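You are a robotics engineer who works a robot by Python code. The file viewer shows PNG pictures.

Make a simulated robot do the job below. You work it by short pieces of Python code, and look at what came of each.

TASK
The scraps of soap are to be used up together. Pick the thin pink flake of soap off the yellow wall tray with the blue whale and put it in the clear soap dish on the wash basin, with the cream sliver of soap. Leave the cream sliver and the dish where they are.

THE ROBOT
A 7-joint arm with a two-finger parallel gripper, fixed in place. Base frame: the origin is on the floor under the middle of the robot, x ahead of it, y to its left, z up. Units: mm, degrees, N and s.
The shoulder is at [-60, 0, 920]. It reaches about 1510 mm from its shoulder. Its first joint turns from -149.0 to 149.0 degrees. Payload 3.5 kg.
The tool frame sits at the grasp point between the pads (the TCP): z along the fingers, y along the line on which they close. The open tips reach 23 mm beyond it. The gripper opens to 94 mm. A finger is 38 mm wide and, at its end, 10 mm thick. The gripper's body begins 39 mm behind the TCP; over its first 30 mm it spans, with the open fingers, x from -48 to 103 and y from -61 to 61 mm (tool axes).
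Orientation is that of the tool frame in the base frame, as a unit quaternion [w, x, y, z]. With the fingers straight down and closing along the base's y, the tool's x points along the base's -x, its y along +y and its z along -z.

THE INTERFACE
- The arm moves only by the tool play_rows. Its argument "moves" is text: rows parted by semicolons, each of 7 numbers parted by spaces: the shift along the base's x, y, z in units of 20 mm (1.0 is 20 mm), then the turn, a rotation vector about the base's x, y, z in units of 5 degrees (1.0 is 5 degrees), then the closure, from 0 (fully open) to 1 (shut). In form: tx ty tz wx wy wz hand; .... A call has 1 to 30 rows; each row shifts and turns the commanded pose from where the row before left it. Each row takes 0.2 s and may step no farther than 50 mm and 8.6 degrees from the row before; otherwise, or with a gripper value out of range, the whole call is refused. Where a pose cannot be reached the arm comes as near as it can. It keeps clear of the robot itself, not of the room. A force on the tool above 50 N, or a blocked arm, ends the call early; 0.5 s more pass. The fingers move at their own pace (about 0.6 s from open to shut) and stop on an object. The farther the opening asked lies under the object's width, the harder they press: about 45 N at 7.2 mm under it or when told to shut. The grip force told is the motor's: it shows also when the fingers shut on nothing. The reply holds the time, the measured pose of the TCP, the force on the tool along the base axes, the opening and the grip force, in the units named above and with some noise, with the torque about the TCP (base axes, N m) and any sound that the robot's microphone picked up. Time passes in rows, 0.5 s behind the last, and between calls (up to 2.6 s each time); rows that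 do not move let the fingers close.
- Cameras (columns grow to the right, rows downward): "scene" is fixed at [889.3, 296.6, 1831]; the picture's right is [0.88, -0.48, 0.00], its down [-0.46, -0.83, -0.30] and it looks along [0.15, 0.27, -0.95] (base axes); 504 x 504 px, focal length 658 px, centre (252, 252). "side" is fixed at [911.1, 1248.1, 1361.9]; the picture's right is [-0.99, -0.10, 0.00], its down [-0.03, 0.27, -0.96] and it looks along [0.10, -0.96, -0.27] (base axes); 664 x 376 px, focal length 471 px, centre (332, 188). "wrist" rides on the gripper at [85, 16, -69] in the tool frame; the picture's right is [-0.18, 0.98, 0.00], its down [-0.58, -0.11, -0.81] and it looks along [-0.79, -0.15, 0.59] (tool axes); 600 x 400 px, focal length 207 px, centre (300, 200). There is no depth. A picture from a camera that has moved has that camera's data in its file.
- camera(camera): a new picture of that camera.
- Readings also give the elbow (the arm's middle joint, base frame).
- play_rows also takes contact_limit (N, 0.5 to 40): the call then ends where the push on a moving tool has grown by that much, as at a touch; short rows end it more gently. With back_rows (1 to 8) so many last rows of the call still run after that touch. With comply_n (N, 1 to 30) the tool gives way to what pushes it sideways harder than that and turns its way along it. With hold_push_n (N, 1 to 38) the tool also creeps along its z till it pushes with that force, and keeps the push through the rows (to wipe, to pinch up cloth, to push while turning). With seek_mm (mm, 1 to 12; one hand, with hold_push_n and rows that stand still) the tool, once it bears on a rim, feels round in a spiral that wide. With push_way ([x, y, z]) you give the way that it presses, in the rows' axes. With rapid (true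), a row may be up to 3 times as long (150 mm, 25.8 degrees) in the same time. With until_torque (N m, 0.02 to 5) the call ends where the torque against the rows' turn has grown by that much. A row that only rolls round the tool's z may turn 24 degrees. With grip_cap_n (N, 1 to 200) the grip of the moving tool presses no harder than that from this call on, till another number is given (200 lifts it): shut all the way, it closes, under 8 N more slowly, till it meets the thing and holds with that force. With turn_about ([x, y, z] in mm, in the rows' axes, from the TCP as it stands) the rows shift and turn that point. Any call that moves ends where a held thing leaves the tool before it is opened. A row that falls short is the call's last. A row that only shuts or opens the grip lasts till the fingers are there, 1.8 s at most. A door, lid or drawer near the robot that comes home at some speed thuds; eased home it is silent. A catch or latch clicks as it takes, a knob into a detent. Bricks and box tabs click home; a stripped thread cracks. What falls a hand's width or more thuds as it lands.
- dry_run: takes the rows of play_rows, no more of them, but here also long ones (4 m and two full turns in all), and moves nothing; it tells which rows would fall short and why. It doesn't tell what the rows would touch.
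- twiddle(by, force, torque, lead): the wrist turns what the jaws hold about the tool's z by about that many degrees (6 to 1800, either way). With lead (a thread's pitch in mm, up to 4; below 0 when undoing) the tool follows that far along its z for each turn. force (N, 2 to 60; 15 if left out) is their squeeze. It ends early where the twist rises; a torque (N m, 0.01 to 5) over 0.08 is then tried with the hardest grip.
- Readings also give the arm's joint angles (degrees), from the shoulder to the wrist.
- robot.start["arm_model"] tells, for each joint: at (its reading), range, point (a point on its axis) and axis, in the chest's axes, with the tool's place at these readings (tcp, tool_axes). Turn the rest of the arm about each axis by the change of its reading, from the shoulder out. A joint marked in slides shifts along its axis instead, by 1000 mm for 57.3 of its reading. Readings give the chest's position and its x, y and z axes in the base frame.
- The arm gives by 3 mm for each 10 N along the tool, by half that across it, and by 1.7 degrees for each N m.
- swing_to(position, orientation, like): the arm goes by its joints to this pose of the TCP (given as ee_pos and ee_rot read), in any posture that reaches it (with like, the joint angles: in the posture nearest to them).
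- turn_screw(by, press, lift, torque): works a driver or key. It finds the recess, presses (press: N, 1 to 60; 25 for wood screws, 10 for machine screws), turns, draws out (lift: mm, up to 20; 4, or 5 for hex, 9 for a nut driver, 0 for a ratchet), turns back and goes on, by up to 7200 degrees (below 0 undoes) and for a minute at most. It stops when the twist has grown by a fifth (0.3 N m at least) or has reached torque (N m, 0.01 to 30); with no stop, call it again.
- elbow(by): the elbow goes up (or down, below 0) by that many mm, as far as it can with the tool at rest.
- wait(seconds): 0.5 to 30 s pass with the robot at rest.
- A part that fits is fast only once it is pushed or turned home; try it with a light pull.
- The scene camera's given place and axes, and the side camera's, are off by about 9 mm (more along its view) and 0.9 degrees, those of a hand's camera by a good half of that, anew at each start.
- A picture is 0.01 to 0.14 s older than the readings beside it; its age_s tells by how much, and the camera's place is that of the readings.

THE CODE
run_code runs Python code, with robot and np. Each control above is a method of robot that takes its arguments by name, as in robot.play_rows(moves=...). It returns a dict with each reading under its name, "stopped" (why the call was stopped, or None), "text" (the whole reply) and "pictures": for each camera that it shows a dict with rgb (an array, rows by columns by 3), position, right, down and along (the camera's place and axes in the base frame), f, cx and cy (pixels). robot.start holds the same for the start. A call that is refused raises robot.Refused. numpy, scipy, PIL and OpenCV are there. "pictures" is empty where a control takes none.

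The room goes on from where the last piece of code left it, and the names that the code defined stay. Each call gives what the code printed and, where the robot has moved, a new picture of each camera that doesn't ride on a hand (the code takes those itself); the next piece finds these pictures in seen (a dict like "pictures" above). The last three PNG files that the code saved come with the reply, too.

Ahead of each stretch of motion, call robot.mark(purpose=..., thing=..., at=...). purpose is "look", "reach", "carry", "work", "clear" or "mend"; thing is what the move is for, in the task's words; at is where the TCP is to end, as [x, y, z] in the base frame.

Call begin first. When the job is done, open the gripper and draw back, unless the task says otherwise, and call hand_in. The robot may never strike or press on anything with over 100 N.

Request:
begin()

```text
The code runs in /workdir/runs/start0.
time_s: 0.0
ee_pos: [810.3, 740.6, 1271.9]
ee_rot: [0.0, 0.0, 1.0, -0.001]
force: [-0.1, 0.2, -0.8]
wrist_torque: [-0.01, -0.03, 0.0]
opening: 94.3
finger_force: 0.0
joint angles: [-40.3, 114.7, 20.5, 20.6, 0.0, -114.7, 40.3]
elbow: [738.7, 682.0, 1405.2]
chest position: [-60.1, 0.6, 918.8]
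chest axes: [[1.0, 0.0, 0.0002], [0.0, 1.0, -0.0014], [-0.0002, 0.0014, 1.0]]
at 0 s; pictures: scene, side
```

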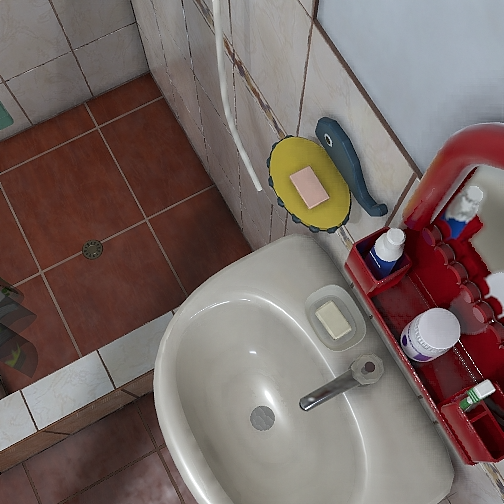

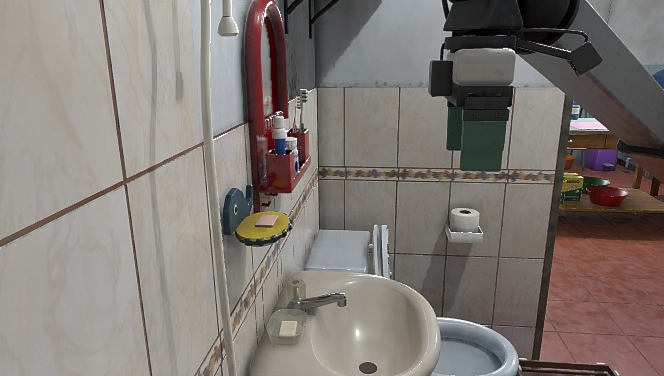

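```python
from PIL import Image
import cv2
print(robot.start.keys())
print(robot.start['arm_model'])
P=robot.start['pictures']
for k,v in P.items():
    print(k,{a:b for a,b in v.items() if a!='rgb'})
def crop(p,box,s,name):
    im=Image.fromarray(np.asarray(p['rgb']).astype(np.uint8)).crop(box)
    im=im.resize((im.width*s,im.height*s),Image.BICUBIC); im.save(name)
crop(P['scene'],(250,110,400,260),6,'a.png')
crop(P['side'],(210,175,310,260),9,'b.png')
w=robot.camera(camera='wrist')
W0=w['pictures']['wrist']
print({a:b for a,b in W0.items() if a!='rgb'})
crop(W0,(0,0,600,400),2,'c.png')
```

```text
dict_keys(['stopped', 'text', 'time_s', 'ee_pos', 'ee_rot', 'force', 'wrist_torque', 'opening', 'finger_force', 'joint angles', 'elbow', 'chest position', 'chest axes', 'pictures', 'arm_model'])
{'at': [-40.34, 114.74, 20.47, 20.63, 0.02, -114.72, 40.35], 'range': [[-147.0, 147.0], [38.0, 138.0], [0.0, 23.0], [0.0, 23.0], [-164.0, 164.0], [-115.0, 115.0], [-172.0, 172.0]], 'point': [[0.1, -1.1, -129.1], [0.1, -1.3, 0.9], [538.3, 455.2, 326.9], [801.4, 678.4, 486.2], [801.4, 678.4, 486.2], [870.6, 737.2, 528.1], [870.6, 737.3, 463.1]], 'axis': [[-0.0002, 0.0014, -1.0], [0.6473, -0.7622, -0.0012], [0.6923, 0.5873, 0.4193], [0.6923, 0.5873, 0.4193], [0.6923, 0.5873, 0.4193], [0.6474, -0.7621, -0.0015], [-0.0001, 0.0019, -1.0]], 'slides': [False, False, True, True, False, False, False], 'tcp': [870.6, 737.5, 356.1], 'tool_axes': [[-1.0, 0.0, 0.0001], [0.0, 1.0, 0.0019], [-0.0001, 0.0019, -1.0]]}
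scene {'position': array([ 889.3,  296.6, 1831. ]), 'right': array([ 0.875 , -0.4841,  0.    ]), 'down': array([-0.4614, -0.8339, -0.3029]), 'along': array([ 0.1466,  0.265 , -0.953 ]), 'f': 657.8, 'cx': 252.0, 'cy': 252.0, 'age_s': 0.037}
wrist {'position': array([ 725.3,  757.7, 1339.5]), 'right': array([ 0.1844,  0.9828, -0.003 ]), 'down': array([ 0.5813, -0.1066,  0.8067]), 'along': array([ 0.7926, -0.1505, -0.591 ]), 'f': 207.1, 'cx': 300.0, 'cy': 200.0, 'age_s': 0.049}
side {'position': array([ 911.1, 1248.1, 1361.9]), 'right': array([-0.9945, -0.1048,  0.    ]), 'down': array([-0.0282,  0.2681, -0.963 ]), 'along': array([ 0.1009, -0.9577, -0.2696]), 'f': 471.0, 'cx': 332.0, 'cy': 188.0, 'age_s': 0.049}
{'position': array([ 725.3,  757.7, 1339.5]), 'right': array([ 0.1844,  0.9828, -0.003 ]), 'down': array([ 0.5813, -0.1066,  0.8067]), 'along': array([ 0.7926, -0.1505, -0.591 ]), 'f': 207.1, 'cx': 300.0, 'cy': 200.0, 'age_s': 0.049}
at 0 s; pictures: a.png, b.png, c.png
```

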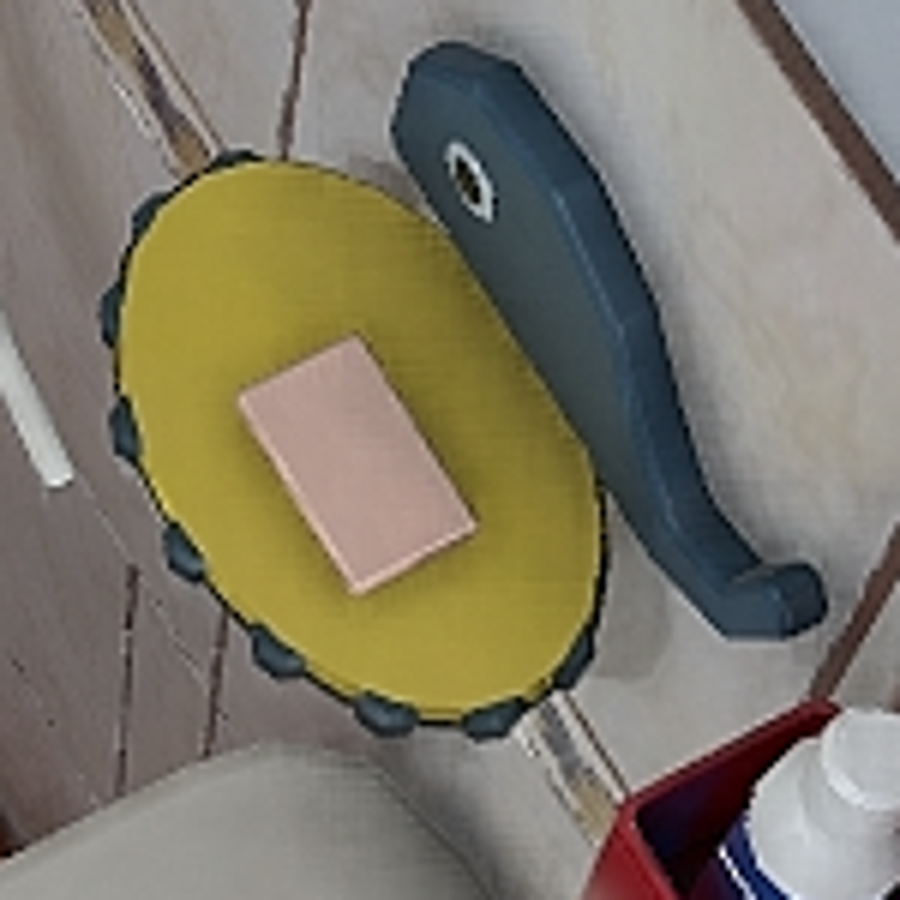

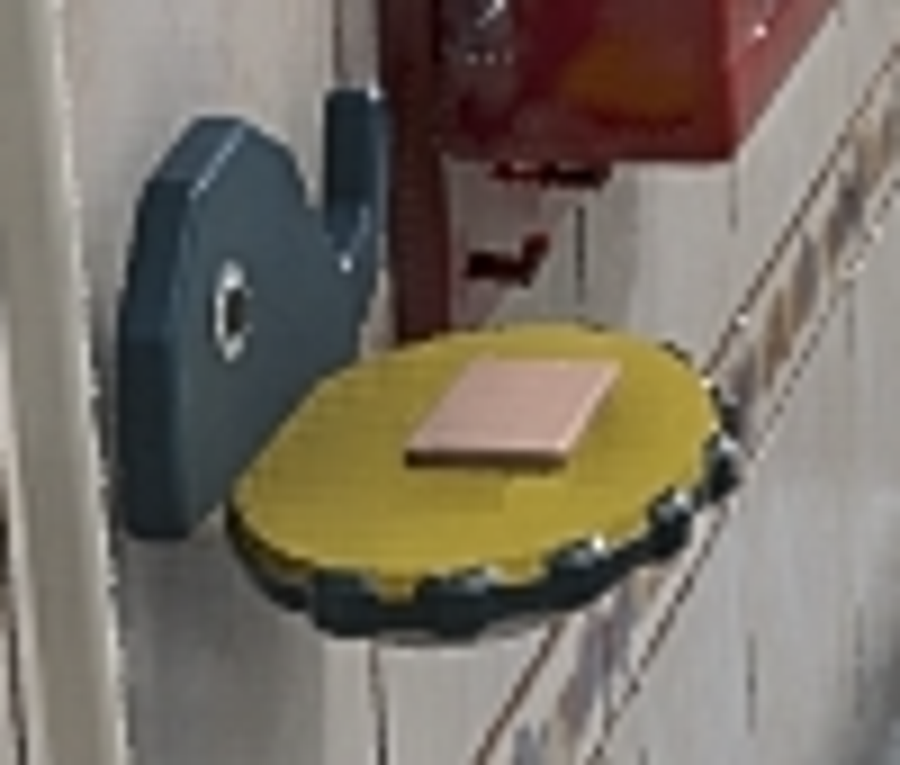

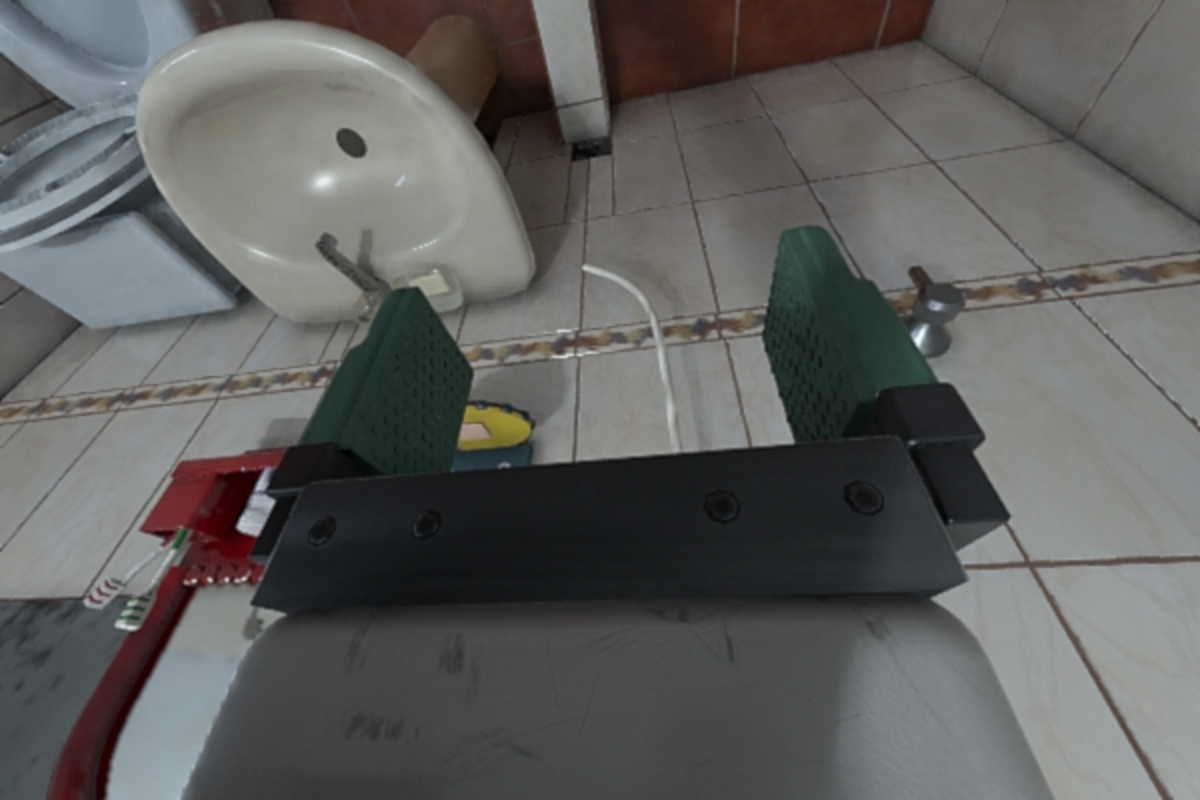

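```python
def ray(p,u,v):
    d=p['along']+p['right']*(u-p['cx'])/p['f']+p['down']*(v-p['cy'])/p['f']
    return np.array(p['position'],float),d/np.linalg.norm(d)
def tri(*obs):
    A=np.zeros((3,3));b=np.zeros(3);R=[]
    for p,u,v in obs:
        o,d=ray(p,u,v);M=np.eye(3)-np.outer(d,d);A+=M;b+=M@o;R.append((o,M))
    X=np.linalg.solve(A,b)
    return X.round(1),[round(float(np.linalg.norm(M@(X-o))),1) for o,M in R]
def proj(p,X):
    d=np.array(X,float)-p['position'];z=d@p['along']
    return np.array([p['cx']+p['f']*(d@p['right'])/z,p['cy']+p['f']*(d@p['down'])/z])
def onz(p,u,v,z):
    o,d=ray(p,u,v);return o+d*(z-o[2])/d[2]
S,D=P['scene'],P['side']
sc=lambda x,y:(S,250+x/6,110+y/6)
sd=lambda x,y:(D,210+x/9,175+y/9)
for n,a,b in [('+x+y',(358,335),(405,450)),('-x+y',(238,400),(565,453)),('-x-y',(358,592),(620,362)),('+x-y',(478,523),(472,358)),('eye',(468,180),(232,310)),('tail',(800,580),(355,92))]:
    print(n,tri(sc(*a),sd(*b)))
crop(S,(285,265,415,425),6,'a.png')
crop(D,(250,260,370,360),8,'b.png')
crop(D,(410,0,630,190),5,'c.png')
```

```text
+x+y (array([1110.8,  559.5, 1104.5]), [4.1, 4.1])
-x+y (array([1082.3,  558.8, 1104.7]), [4.3, 4.3])
-x-y (array([1082.4,  511.6, 1105.4]), [4.1, 4.1])
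+x-y (array([1110.5,  512.5, 1105.7]), [4.1, 4.1])
eye (array([1138. ,  567.4, 1132.4]), [4.0, 4.0])
tail (array([1145.3,  462.2, 1142.9]), [4.4, 4.4])
at 0 s; pictures: a.png, b.png, c.png
```

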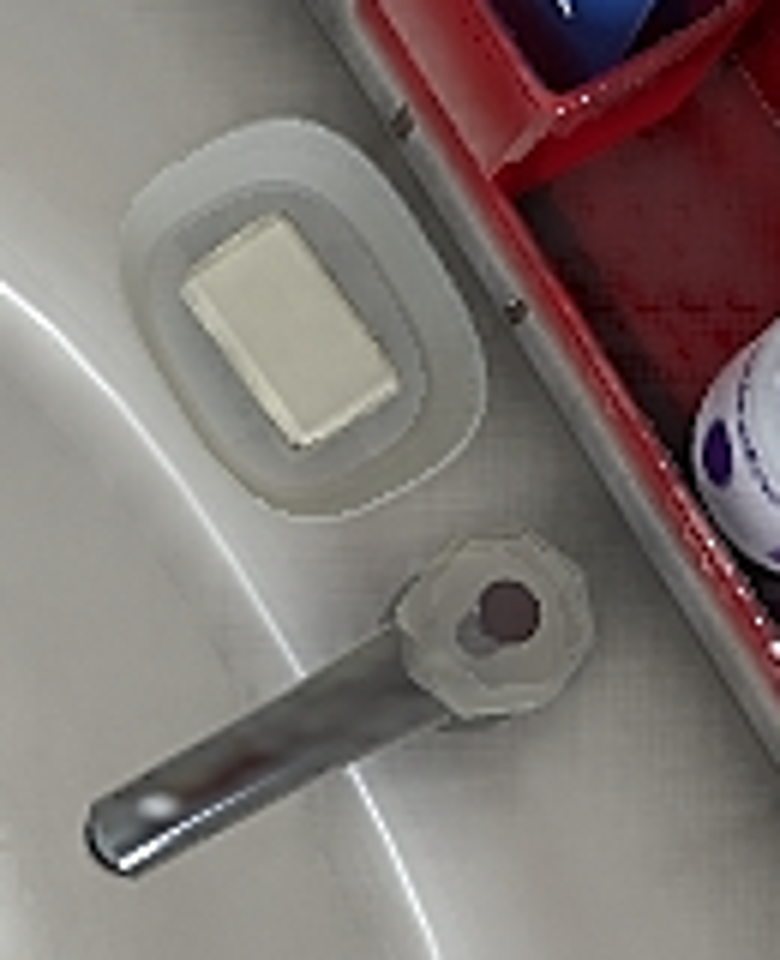

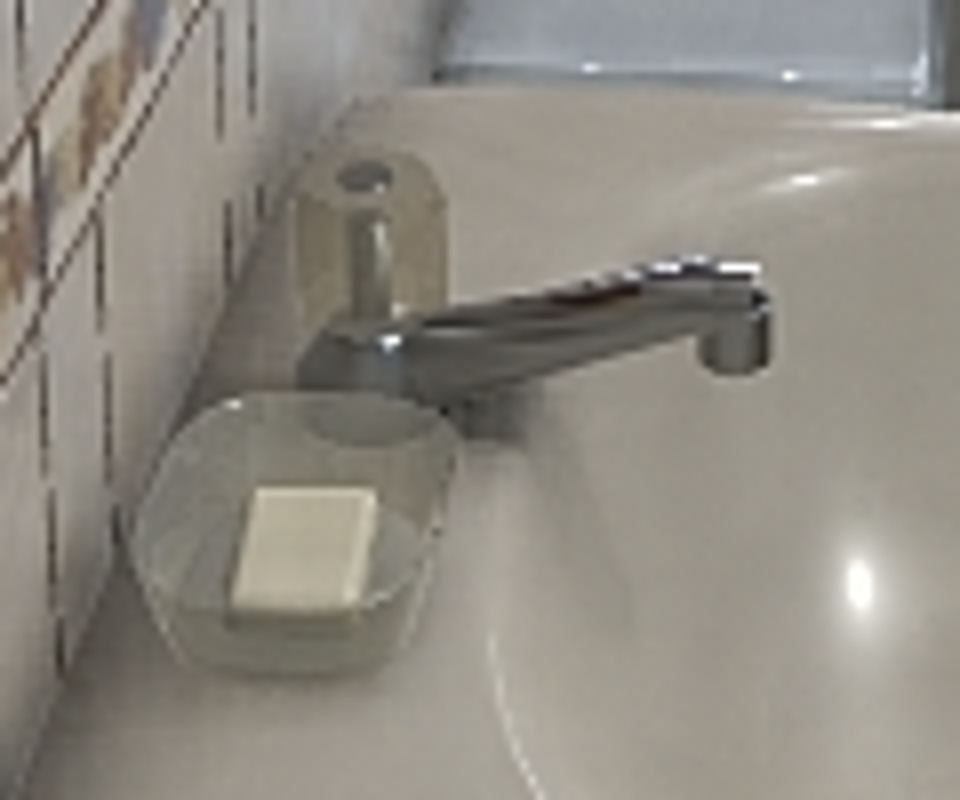

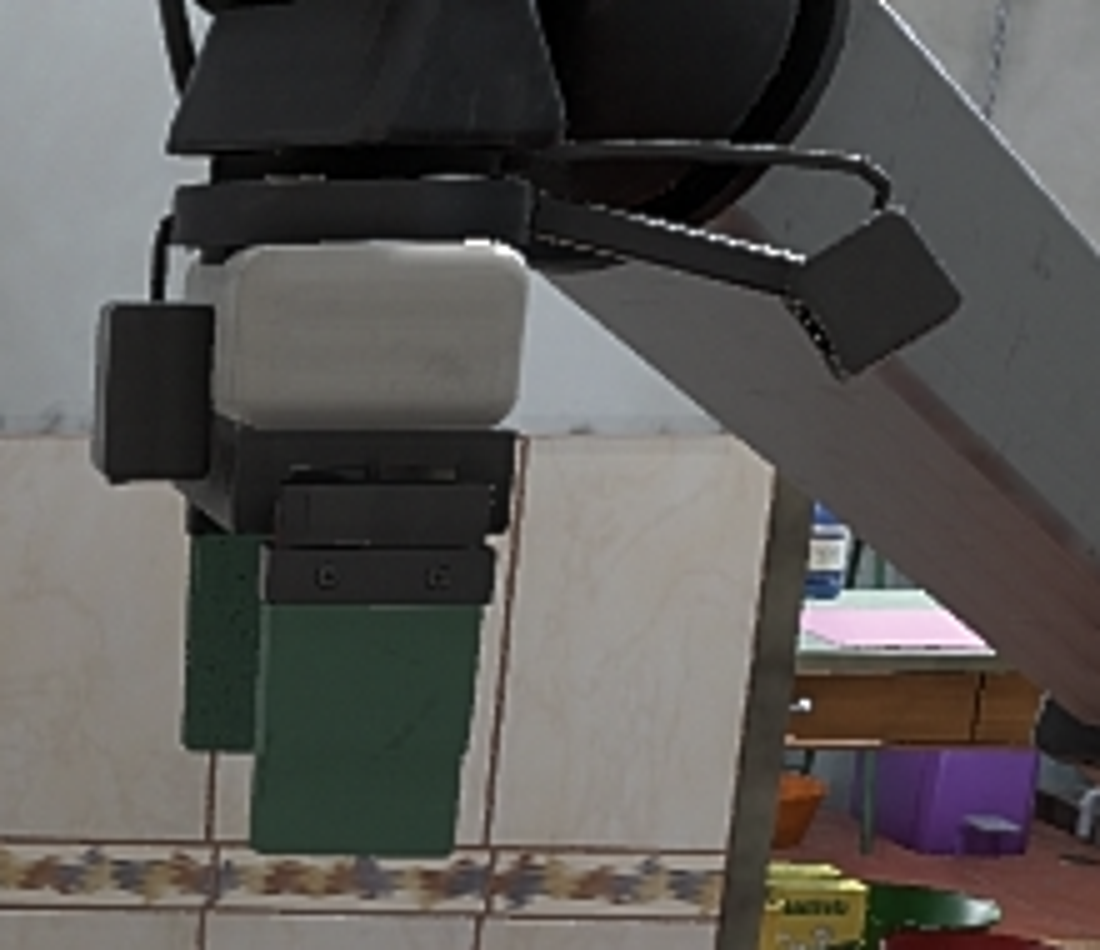

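```python
sc=lambda x,y:(S,285+x/6,265+y/6)
sd=lambda x,y:(D,250+x/8,260+y/8)
for n,a,b in [('+x+y',(280,210),(230,603)),('-x+y',(180,290),(358,606)),('-x-y',(298,447),(378,488)),('+x-y',(400,385),(255,488)),('tap top',(511,611),(365,177)),('spout',(110,835),(755,275))]:
    print(n,tri(sc(*a),sd(*b)))
crop(S,(330,170,504,480),4,'a.png')
crop(D,(235,70,335,230),7,'b.png')
crop(W0,(20,100,320,330),4,'c.png')
```

```text
+x+y (array([1107.6,  445.1,  831.1]), [6.0, 6.0])
-x+y (array([1075.5,  440. ,  828.8]), [5.1, 5.1])
-x-y (array([1080. ,  390. ,  831.3]), [5.7, 5.7])
+x-y (array([1111.9,  391.1,  829.9]), [5.2, 5.2])
tap top (array([1093.3,  326.6,  887.7]), [5.3, 5.3])
spout (array([986.2, 328.9, 864.9]), [5.2, 5.2])
at 0 s; pictures: a.png, b.png, c.png
```

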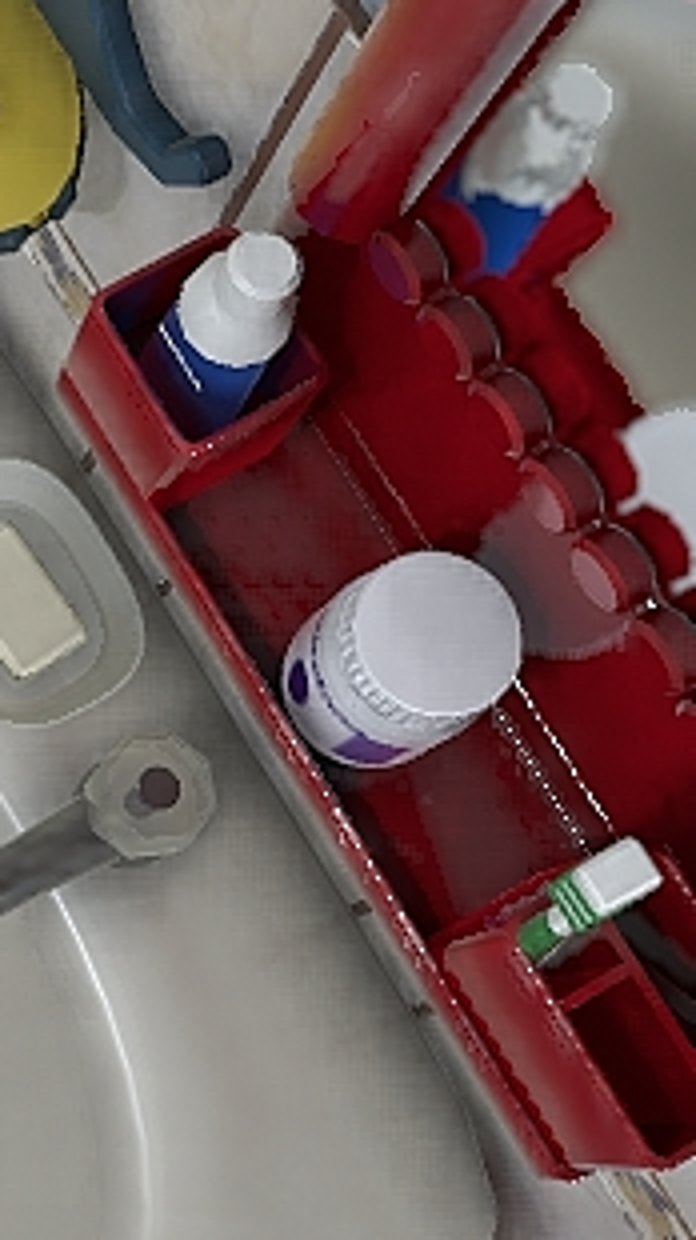

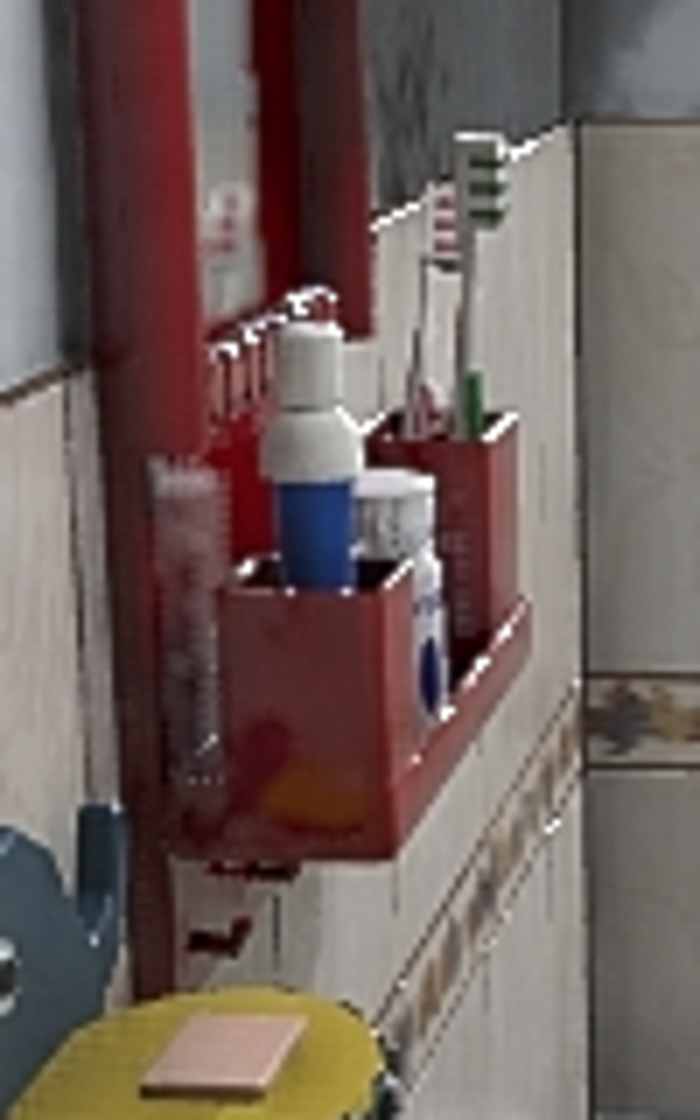

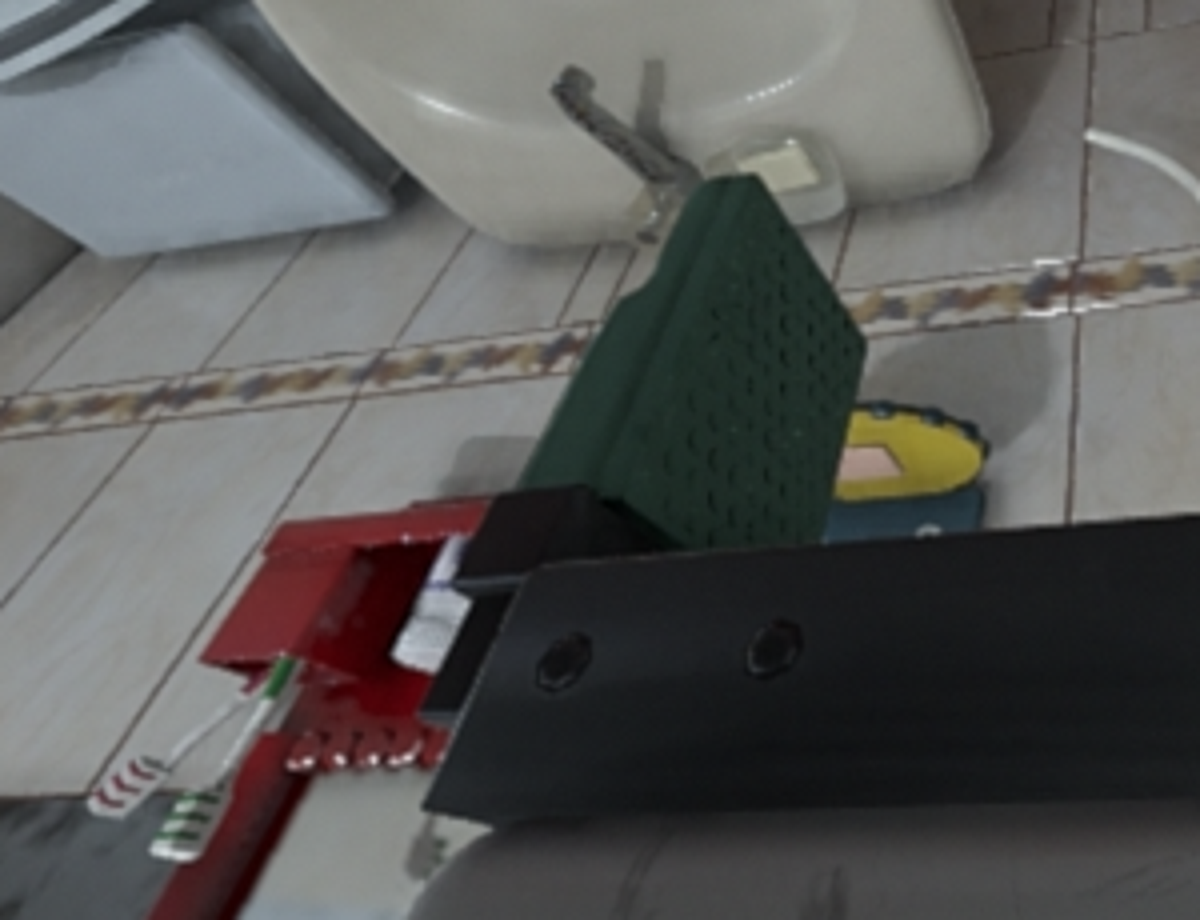

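```python
sc=lambda x,y:(S,330+x/4,170+y/4)
sd=lambda x,y:(D,235+x/7,70+y/7)
for n,a,b in [('shelf top front +y',(95,297),(378,595)),('shelf top back +y',(228,226),(220,595)),('box front -y',(188,460),(412,562)),('bottle',(266,264),(310,326)),('brush',(620,875),(478,137))]:
    print(n,tri(sc(*a),sd(*b)))
wr=lambda x,y:(W0,20+x/4,100+y/4)
print('flake +x+y',tri((S,250+358/6,110+335/6),(D,210+405/9,175+450/9),wr(903,472)))
print('flake -x+y',tri((S,250+238/6,110+400/6),(D,210+565/9,175+453/9),wr(884,446)))
print('flake -x+y SW',tri((S,250+238/6,110+400/6),wr(884,446)))
print('flake -x+y DW',tri((D,210+565/9,175+453/9),wr(884,446)))
print('cream +x+y',tri((S,285+280/6,265+210/6),(D,250+230/8,260+603/8),wr(820,181)))
def ony(p,u,v,y):
    o,d=ray(p,u,v);return o+d*(y-o[1])/d[1]
tcp=np.array(robot.start['ee_pos'])
for n,(x,y),yy in [('near tip L',(250,853),57),('near tip R',(455,855),57),('far tip L',(184,750),-47),('side box L top',(100,305),15),('side box L bot',(95,470),0),('body bot L',(238,535),55),('body bot R',(510,535),55),('white R',(528,260),50),('flange L',(168,150),35),('flange R',(563,140),35),('cam R',(962,298),30),('cam bot',(843,378),30),('cam top',(895,208),30)]:
    print(n,(ony(D,410+x/5,y/5,tcp[1]+yy)-tcp).round(1))
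crop(D,(0,0,664,376),2,'a.png')
```

```text
shelf top front +y (array([1078.7,  430.4, 1192.1]), [3.9, 3.9])
shelf top back +y (array([1119.5,  430.4, 1191.2]), [3.4, 3.4])
box front -y (array([1077.7,  382.8, 1191.1]), [3.0, 3.0])
bottle (array([1098.8,  404.6, 1257.2]), [2.7, 2.7])
brush (array([1077.8,  254.3, 1295. ]), [1.6, 1.6])
flake +x+y (array([1109.3,  559.1, 1098.4]), [7.7, 4.9, 8.5])
flake -x+y (array([1080.7,  559.2, 1098.7]), [7.6, 5.3, 8.3])
flake -x+y SW (array([1085.9,  560.2, 1090.2]), [6.2, 6.2])
flake -x+y DW (array([1075.3,  560.4, 1099. ]), [5.6, 5.6])
cream +x+y (array([1104.8,  445.1,  823.9]), [10.4, 5.7, 10.1])
near tip L [ 24.7  57.  -15.8]
near tip R [-13.5  57.  -15.3]
far tip L [ 24.  -47.  -15.9]
side box L top [54.7 15.  85.3]
side box L bot [52.5  0.  52. ]
body bot L [30.9 55.  44.4]
body bot R [-18.1  55.   44.9]
white R [-17.7  50.   93.6]
flange L [ 45.6  35.  113.5]
flange R [-25.6  35.  114.9]
cam R [-101.6   30.    86.9]
cam bot [-82.4  30.   72.4]
cam top [-87.5  30.  102.9]
at 0 s; pictures: a.png
```

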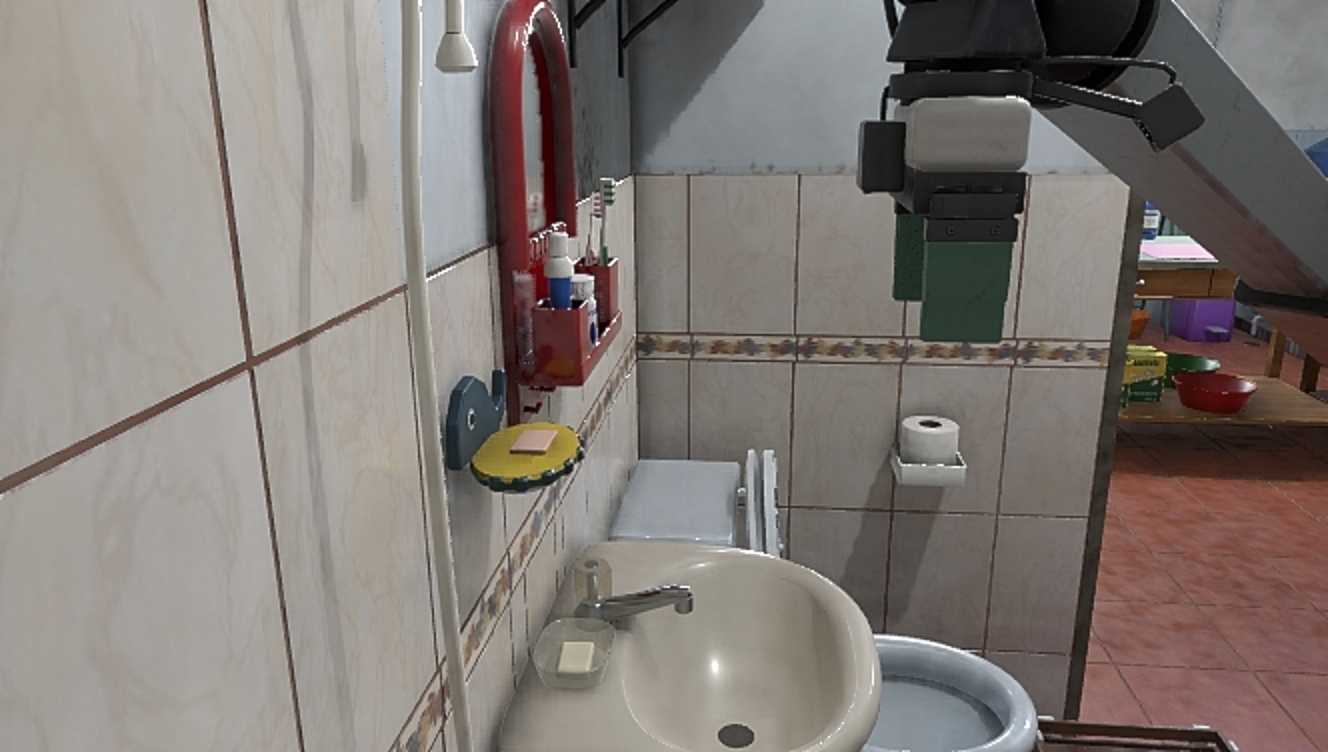

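```python
from scipy.spatial.transform import Rotation as Rot
def q2R(q): return Rot.from_quat([q[1],q[2],q[3],q[0]])
R0=Rot.from_matrix(np.diag([-1.,1,-1]))
def ori(lean,yaw=0): return Rot.from_euler('z',yaw,degrees=True)*Rot.from_euler('y',-lean,degrees=True)*R0
print(ori(5).as_matrix().round(3))
cur={'p':np.array(robot.start['ee_pos'],float),'R':q2R(robot.start['ee_rot']),'h':0.0}
def fmt(rows): return '; '.join(' '.join('%.4f'%x for x in r) for r in rows)
def mkrows(p1,R1,h1,n,c=None):
    c=c or cur
    t=np.linspace(0,1,n+1); s=t*t*(3-2*t)
    dp=np.array(p1,float)-c['p']; rv=(R1*c['R'].inv()).as_rotvec(degrees=True)
    return [list(dp*(s[i+1]-s[i])/20)+list(rv*(s[i+1]-s[i])/5)+[c['h']+(h1-c['h'])*s[i+1]] for i in range(n)]
def show(r): print(r['text'])
tgt=[1010,545,1155]; h=1-66/94
rows=mkrows(tgt,ori(5),h,11)
print(robot.dry_run(moves=fmt(rows+[[85/20,-10/20,-35/20,0,0,0,h]]))['text'])
robot.mark(purpose='reach',thing='thin pink flake of soap',at=tgt)
r=robot.play_rows(moves=fmt(rows)); show(r)
cur.update(p=np.array(tgt,float),R=ori(5),h=h)
w1=robot.camera(camera='wrist');W1=w1['pictures']['wrist']; r1=r
crop(W1,(0,0,600,400),2,'a.png')
D1=robot.camera(camera='side')['pictures']['side']
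crop(D1,(190,0,460,260),4,'b.png')
```

```text
[[-0.996  0.     0.087]
 [ 0.     1.     0.   ]
 [-0.087  0.    -0.996]]
every row is in reach
time_s: 3.2
ee_pos: [1009.0, 545.8, 1156.8]
ee_rot: [0.044, 0.0, 0.999, -0.002]
force: [0.4, -0.5, 0.4]
wrist_torque: [-0.02, -0.01, -0.02]
opening: 67.1
finger_force: 0.0
joint angles: [-27.3, 109.1, 20.4, 20.6, -2.5, -104.6, 26.6]
elbow: [912.3, 501.1, 1299.1]
joints allow a turn about the tool's z of: [140.0, -190.0]
chest position: [-60.0, 0.3, 918.8]
chest axes: [[1.0, -0.0001, 0.0], [0.0001, 1.0, -0.0011], [0.0, 0.0011, 1.0]]
at 3 s; pictures: scene, side, a.png, b.png
```

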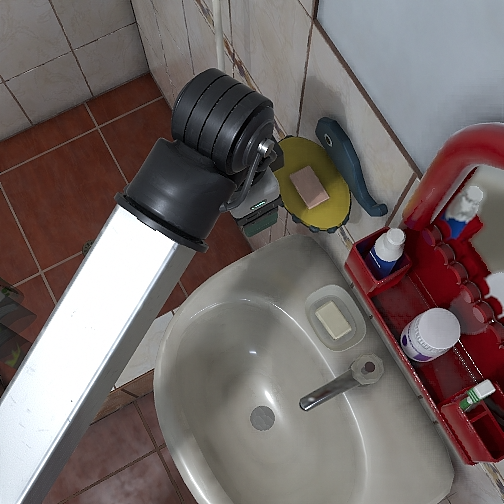

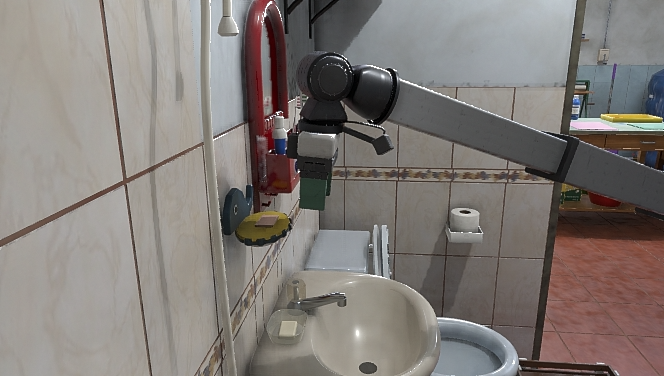

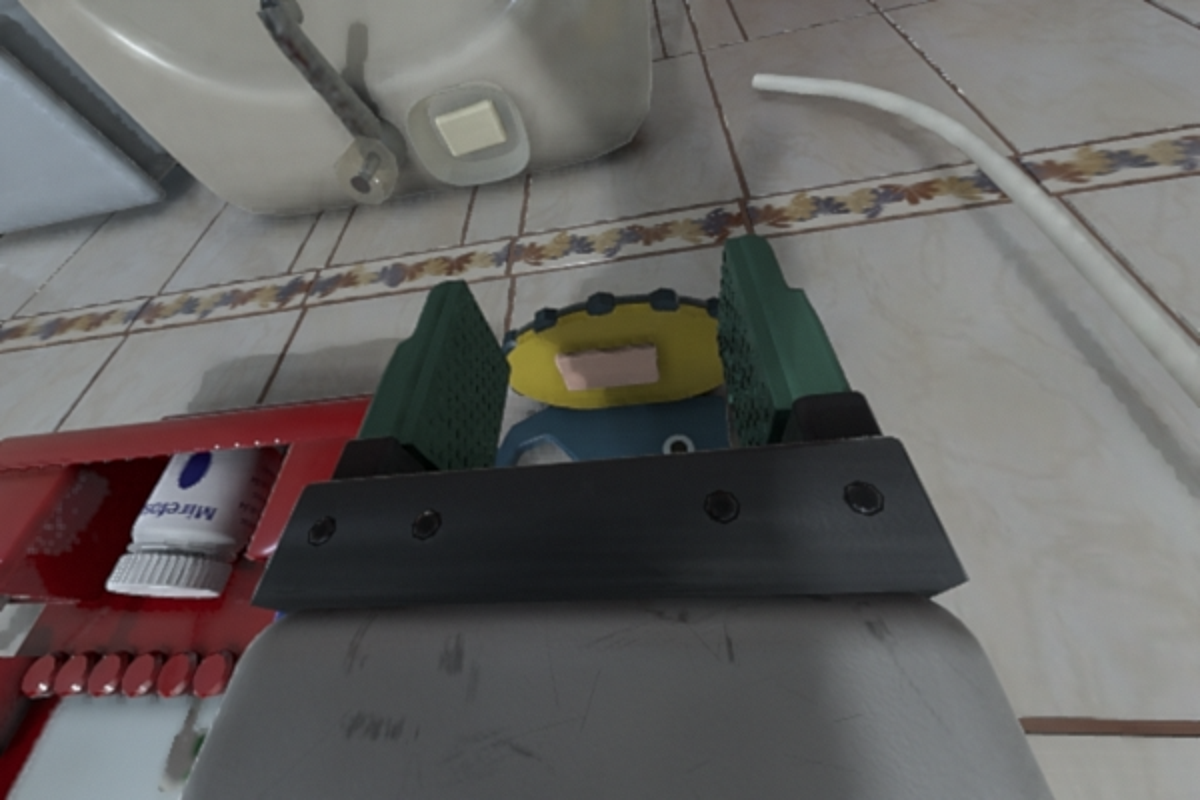

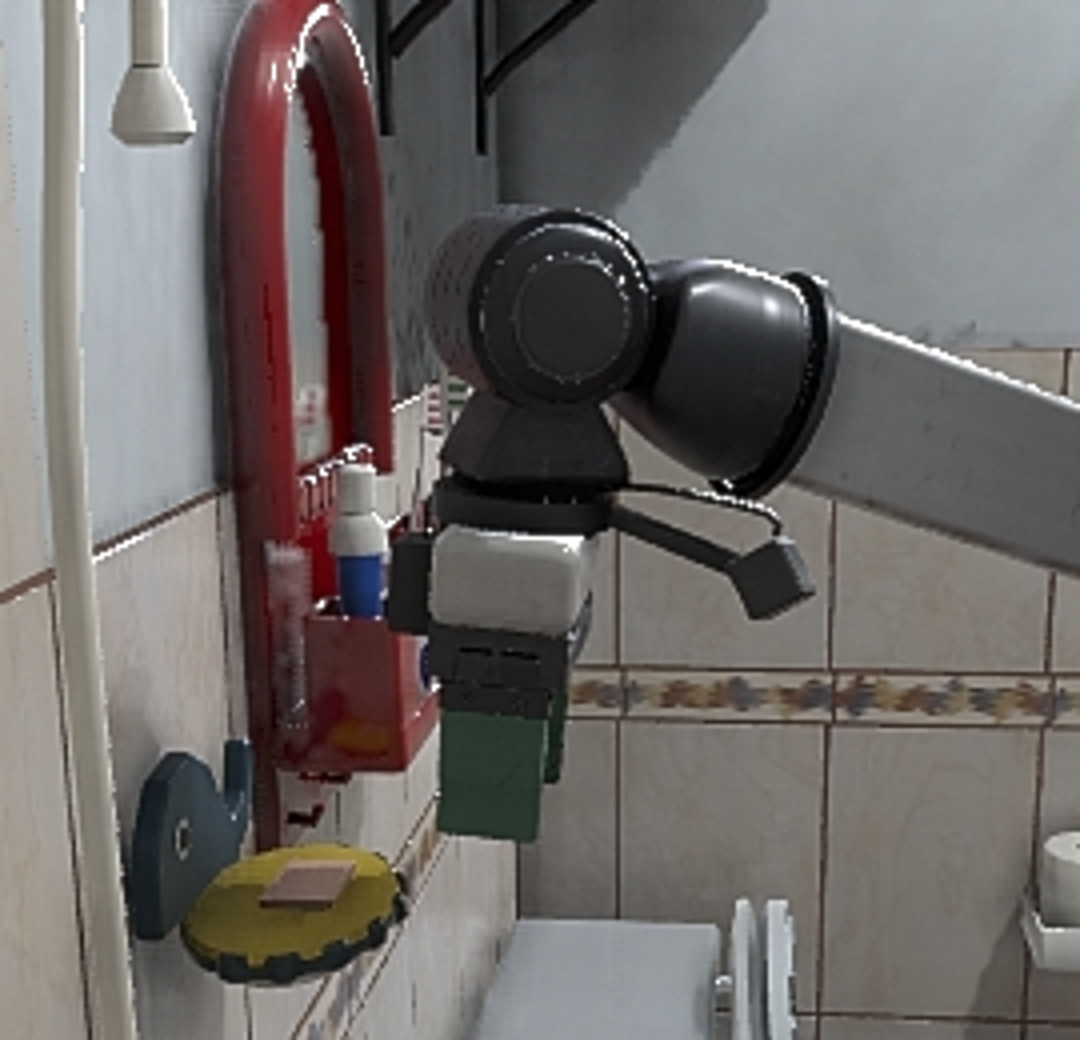

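```python
def avg(cam,n=6):
    ps=[robot.camera(camera=cam)['pictures'][cam] for i in range(n)]
    p=dict(ps[0]); p['rgb']=np.mean([np.asarray(q['rgb'],float) for q in ps],0)
    for k in ['position','right','down','along']: p[k]=np.mean([q[k] for q in ps],0)
    return p
print(w1.keys(), w1['text'])
W1=avg('wrist');D1=avg('side');S1=avg('scene')
print({a:b for a,b in W1.items() if a!='rgb'})
def cropg(p,box,s,name,g=0.7):
    q=dict(p);q['rgb']=255*(np.asarray(p['rgb'],float)/255)**g;crop(q,box,s,name)
cropg(W1,(200,105,400,240),6,'a.png')
cropg(W1,(150,20,290,115),8,'b.png',1)
cropg(D1,(215,160,345,255),9,'c.png')
```

```text
dict_keys(['stopped', 'text', 'taken', 'pictures']) taken
{'position': array([ 918.1,  562.3, 1219. ]), 'right': array([0.183 , 0.983 , 0.0136]), 'down': array([ 0.5085, -0.1065,  0.8544]), 'along': array([ 0.8414, -0.1494, -0.5194]), 'f': 207.1, 'cx': 300.0, 'cy': 200.0, 'age_s': 0.027}
at 3 s; pictures: a.png, b.png, c.png
```

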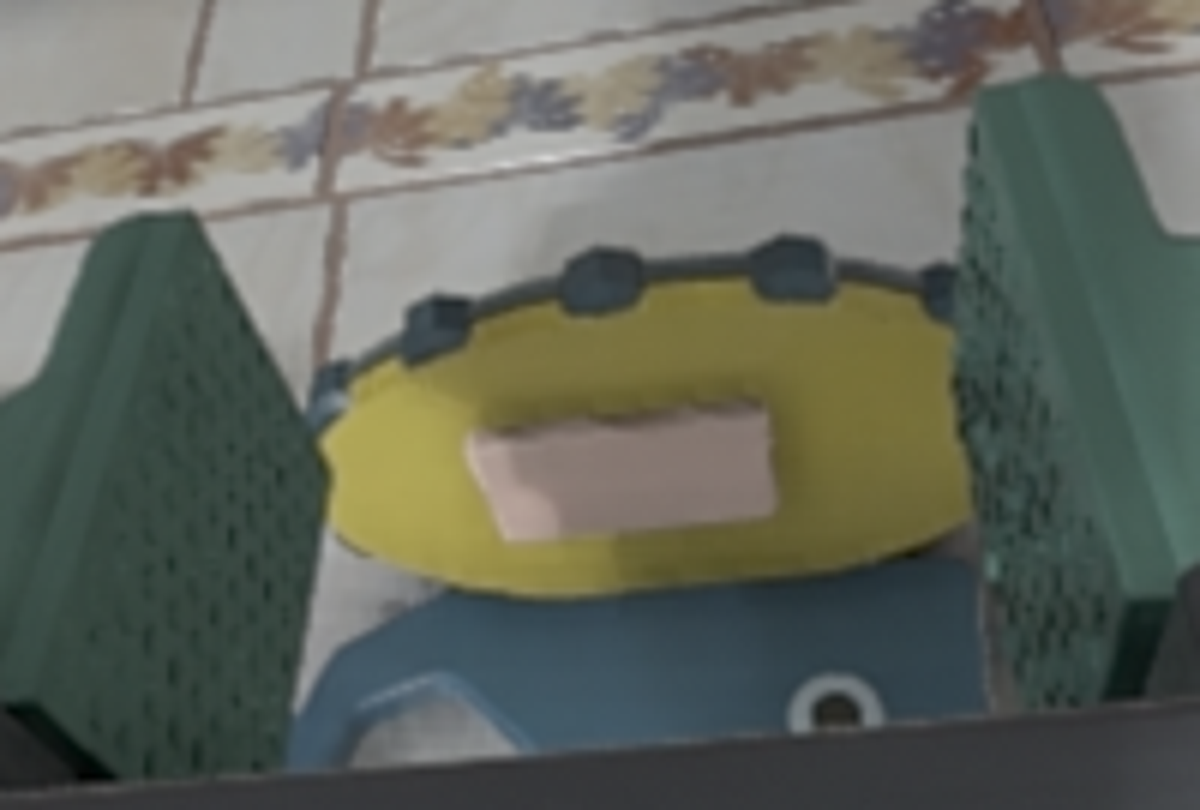

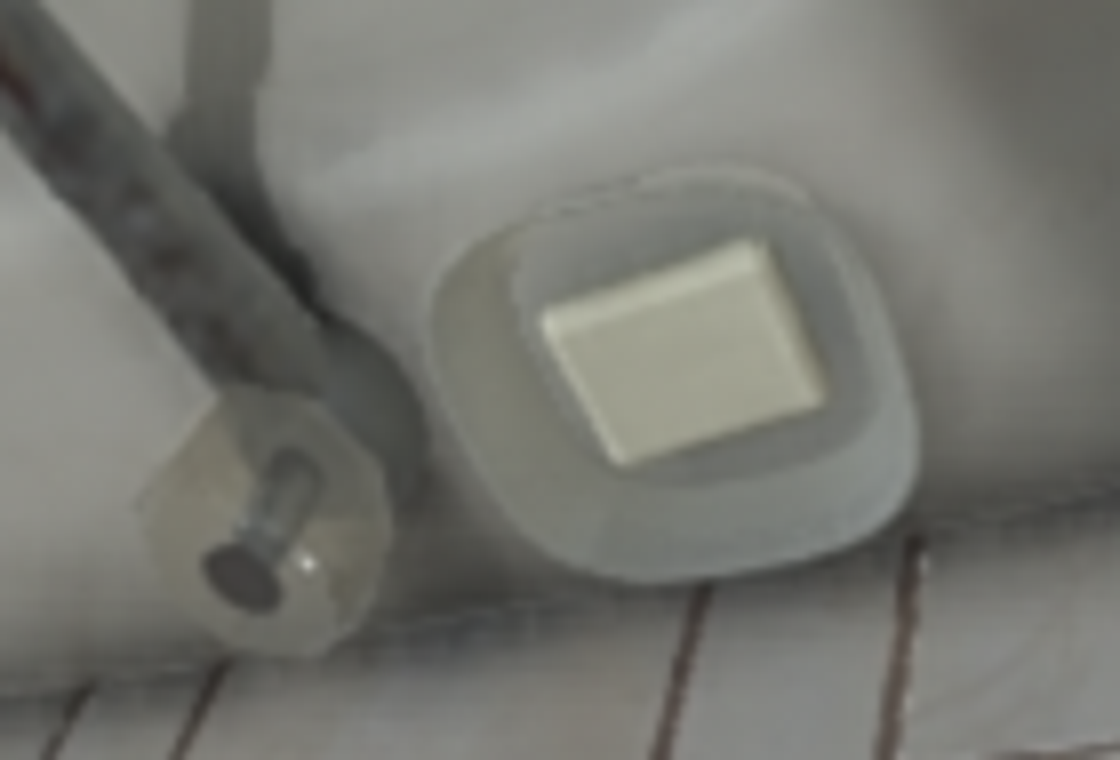

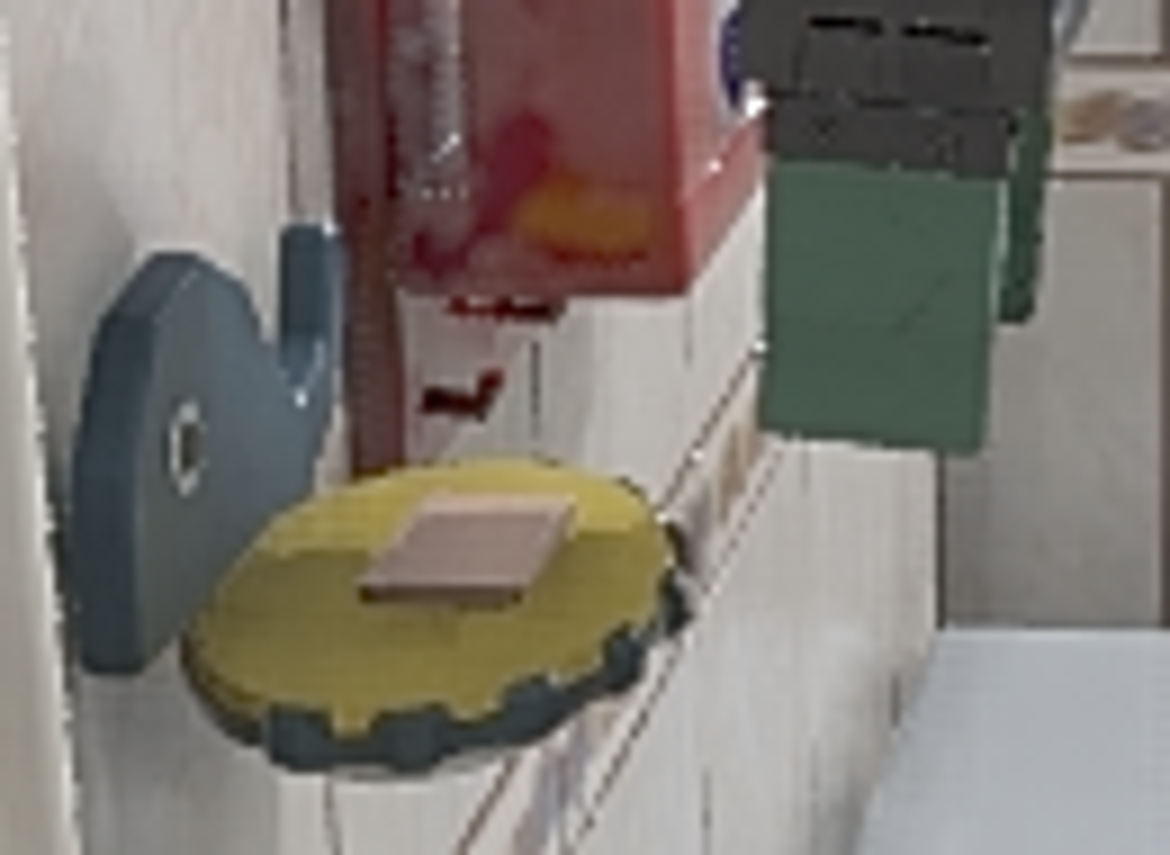

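```python
from scipy.optimize import least_squares
def adj(p,e):
    B=np.stack([p['right'],p['down'],p['along']],1)
    B2=B@Rot.from_rotvec(e[3:],degrees=True).as_matrix()
    q=dict(p);q['position']=p['position']+B@e[:3];q['right'],q['down'],q['along']=B2.T
    return q
def tp(r,x): return np.array(r['ee_pos'])+q2R(r['ee_rot']).apply(x)
s_a=lambda x,y:(0,S,250+x/6,110+y/6)
d_a=lambda x,y:(1,D,210+x/9,175+y/9)
s_b=lambda x,y:(0,S,285+x/6,265+y/6)
d_b=lambda x,y:(1,D,250+x/8,260+y/8)
s_c=lambda x,y:(0,S,330+x/4,170+y/4)
d_c=lambda x,y:(1,D,235+x/7,70+y/7)
w0=lambda x,y:(2,W0,20+x/4,100+y/4)
w1a=lambda x,y:(2,W1,200+x/6,105+y/6)
w1b=lambda x,y:(2,W1,150+x/8,20+y/8)
d1=lambda x,y:(1,D,215+x/9,160+y/9)
d0=lambda x,y:(1,D,410+x/5,y/5)
free={
'f++':[s_a(358,336),d_a(405,450),w1a(777,513),w0(903,472)],
'f-+':[s_a(242,398),d_a(565,453),w1a(768,411),w0(884,446)],
'f--':[s_a(360,586),d_a(620,362),w1a(467,447)],
'f+-':[s_a(478,521),d_a(472,358),w1a(505,542)],
'eye':[s_a(468,180),d_a(232,310),w1a(835,714),w0(930,533)],
'c++':[s_b(280,211),d_b(230,603),w1b(817,404),w0(820,181)],
'c-+':[s_b(187,277),d_b(355,606),w1b(752,255)],
'c--':[s_b(300,437),d_b(375,488),w1b(543,325)],
'c+-':[s_b(400,378),d_b(255,488),w1b(620,467)],
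'tap':[s_b(511,611),d_b(365,177),w1b(241,577),w0(648,237)],
'hose':[(0,S,260,190),w0(1087,133),(2,W1,377,41)],
'shelfA':[s_c(95,297),d_c(378,595)],
'shelfB':[s_c(188,460),d_c(412,562),(2,W1,123.5,278)],
'bottle':[s_c(266,264),d_c(310,326)],
'tile1':[w0(1078,262),w1a(1068,540)][:0]+[w0(1075,314),(2,W1,375.5,118.5)],
}
r0=robot.start
known=[(tp(r0,[-19,57,23]),d0(250,853)),(tp(r0,[19,57,23]),d0(455,855)),(tp(r0,[-19,-47,23]),d0(184,750)),
(tp(r1,[-19,43.5,23]),d1(759,431)),(tp(r1,[19,43.5,23]),d1(981,455)),(tp(r1,[19,-33.5,23]),d1(1032,324)),
(tp(r1,[19,-33.5,23]),w1a(190,211)),(tp(r1,[-19,-33.5,23]),w1a(329,465)),(tp(r1,[19,33.5,23]),w1a(976,90)),(tp(r1,[-19,33.5,23]),w1a(950,385)),
(tp(r0,[19,-47.1,23]),w0(755,175)),(tp(r0,[-19,-47.1,23]),w0(866,342)),(tp(r0,[19,47.1,23]),(2,W0,391,115.5)),(tp(r0,[-19,47.1,23]),(2,W0,381.5,167))]
for X,(c,p,u,v) in known: print(c,(proj(p,X)-[u,v]).round(1))
def BA():
    names=list(free)
    x0=np.r_[np.zeros(18),np.concatenate([tri(*[o[1:] for o in free[n]])[0] for n in names])]
    def res(x,verbose=False):
        E=x[:18].reshape(3,6);out=[]
        out+=list(E[0]/[6,6,9,.55,.55,.55])+list(E[1]/[6,6,9,.55,.55,.55])+list(E[2]/[3,3,5,.3,.3,.3])
        for i,n in enumerate(names):
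            X=x[18+3*i:21+3*i];rr=[]
            for c,p,u,v in free[n]: rr+=list(proj(adj(p,E[c]),X)-[u,v])
            out+=list(np.array(rr)/0.5)
            if verbose: print(n,X.round(1),np.round(rr,1))
        for X,(c,p,u,v) in known:
            rr=proj(adj(p,E[c]),X)-[u,v]; out+=list(rr/(1.2 if c==2 else 0.6))
            if verbose: print('known',c,rr.round(1))
        return np.array(out)
    s=least_squares(res,x0,loss='soft_l1');res(s.x,True)
    C=np.linalg.inv(s.jac.T@s.jac);print(s.x[:18].reshape(3,6).round(2),np.sqrt(np.diag(C))[18:21])
    return s.x[:18].reshape(3,6),{n:s.x[18+3*i:21+3*i] for i,n in enumerate(names)}
E,PT=BA()
```

```text
1 [5.5 7.5]
1 [5.2 8.1]
1 [3.9 6. ]
1 [-0.2  5.6]
1 [0.3 5.9]
1 [0.3 5.1]
2 [1.8 3.8]
2 [2.4 4.7]
2 [-5.4  4.1]
2 [-3.2  5.8]
2 [0.3 6.4]
2 [1.3 6.4]
2 [-5.5  6.9]
2 [-4.5  8. ]
f++ [1109.1  559.3 1095.7] [-0.  -0.4  0.1 -0.1 -0.4 -0.5  0.5  0.5]
f-+ [1080.6  559.3 1095.4] [-0.9 -0.2 -0.4  0.2 -0.8 -0.   0.1  0.3]
f-- [1080.9  510.7 1095.8] [-0.2  0.9 -0.2  0.2  0.2  0.3]
f+- [1109.   511.1 1096.6] [ 0.2  0.7  0.1 -0.2  1.   0. ]
eye [1136.7  567.2 1123.8] [ 0.2  0.2  0.1  0.1  0.6 -0.1 -0.4  1.4]
c++ [1108.4  441.6  815.2] [ 0.2  0.1  0.  -0.2  0.4 -0.3 -0.  -0. ]
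c-+ [1077.6  438.4  813.8] [-0.1  0.2 -0.3 -0.2  0.2 -0.1]
c-- [1081.4  387.7  815.9] [-0.1  0.1 -0.2 -0.   0.1  0. ]
c+- [1113.3  388.9  814.7] [ 0.2 -0.3 -0.   0.  -0.3 -0.2]
tap [1093.6  321.7  871.9] [-0.1  0.   0.2  0.2 -0.   0.3 -0.  -0. ]
hose [1099.5  660.3  820.2] [ 0.1 -0.5  0.1  0.4 -0.4 -0.5]
shelfA [1077.   428.7 1183.9] [-0.2  0.1 -0.5 -0.1]
shelfB [1076.   380.7 1183.3] [ 0.2 -0.7  0.1 -0.2 -0.3 -0.3]
bottle [1096.7  402.7 1250.2] [ 0.  -0.   0.1  0. ]
tile1 [1154.5  642.4  941.9] [-0.2 -1.2  0.1  0.3]
known 1 [ 0.4 -0.1]
known 1 [-0.6  0. ]
known 1 [ 0.4 -0.5]
known 1 [0.  0.6]
known 1 [0.2 0.6]
known 1 [0.3 0.2]
known 2 [ 1.5 -2.5]
known 2 [2.7 0.6]
known 2 [-1.2 -2.7]
known 2 [-0.3  1.7]
known 2 [-0.8  0.2]
known 2 [1.1 2.4]
known 2 [-0. -0.]
known 2 [-1.   3.9]
[[-4.73  3.56 -3.66 -0.33 -0.03 -0.14]
 [ 5.64  4.1  -9.43 -0.28 -0.4   0.6 ]
 [-1.07  1.48  3.37 -0.38  0.09 -0.26]] [0.95159219 0.74745117 1.05689217]
at 3 s; pictures: none, as the robot has not moved
```

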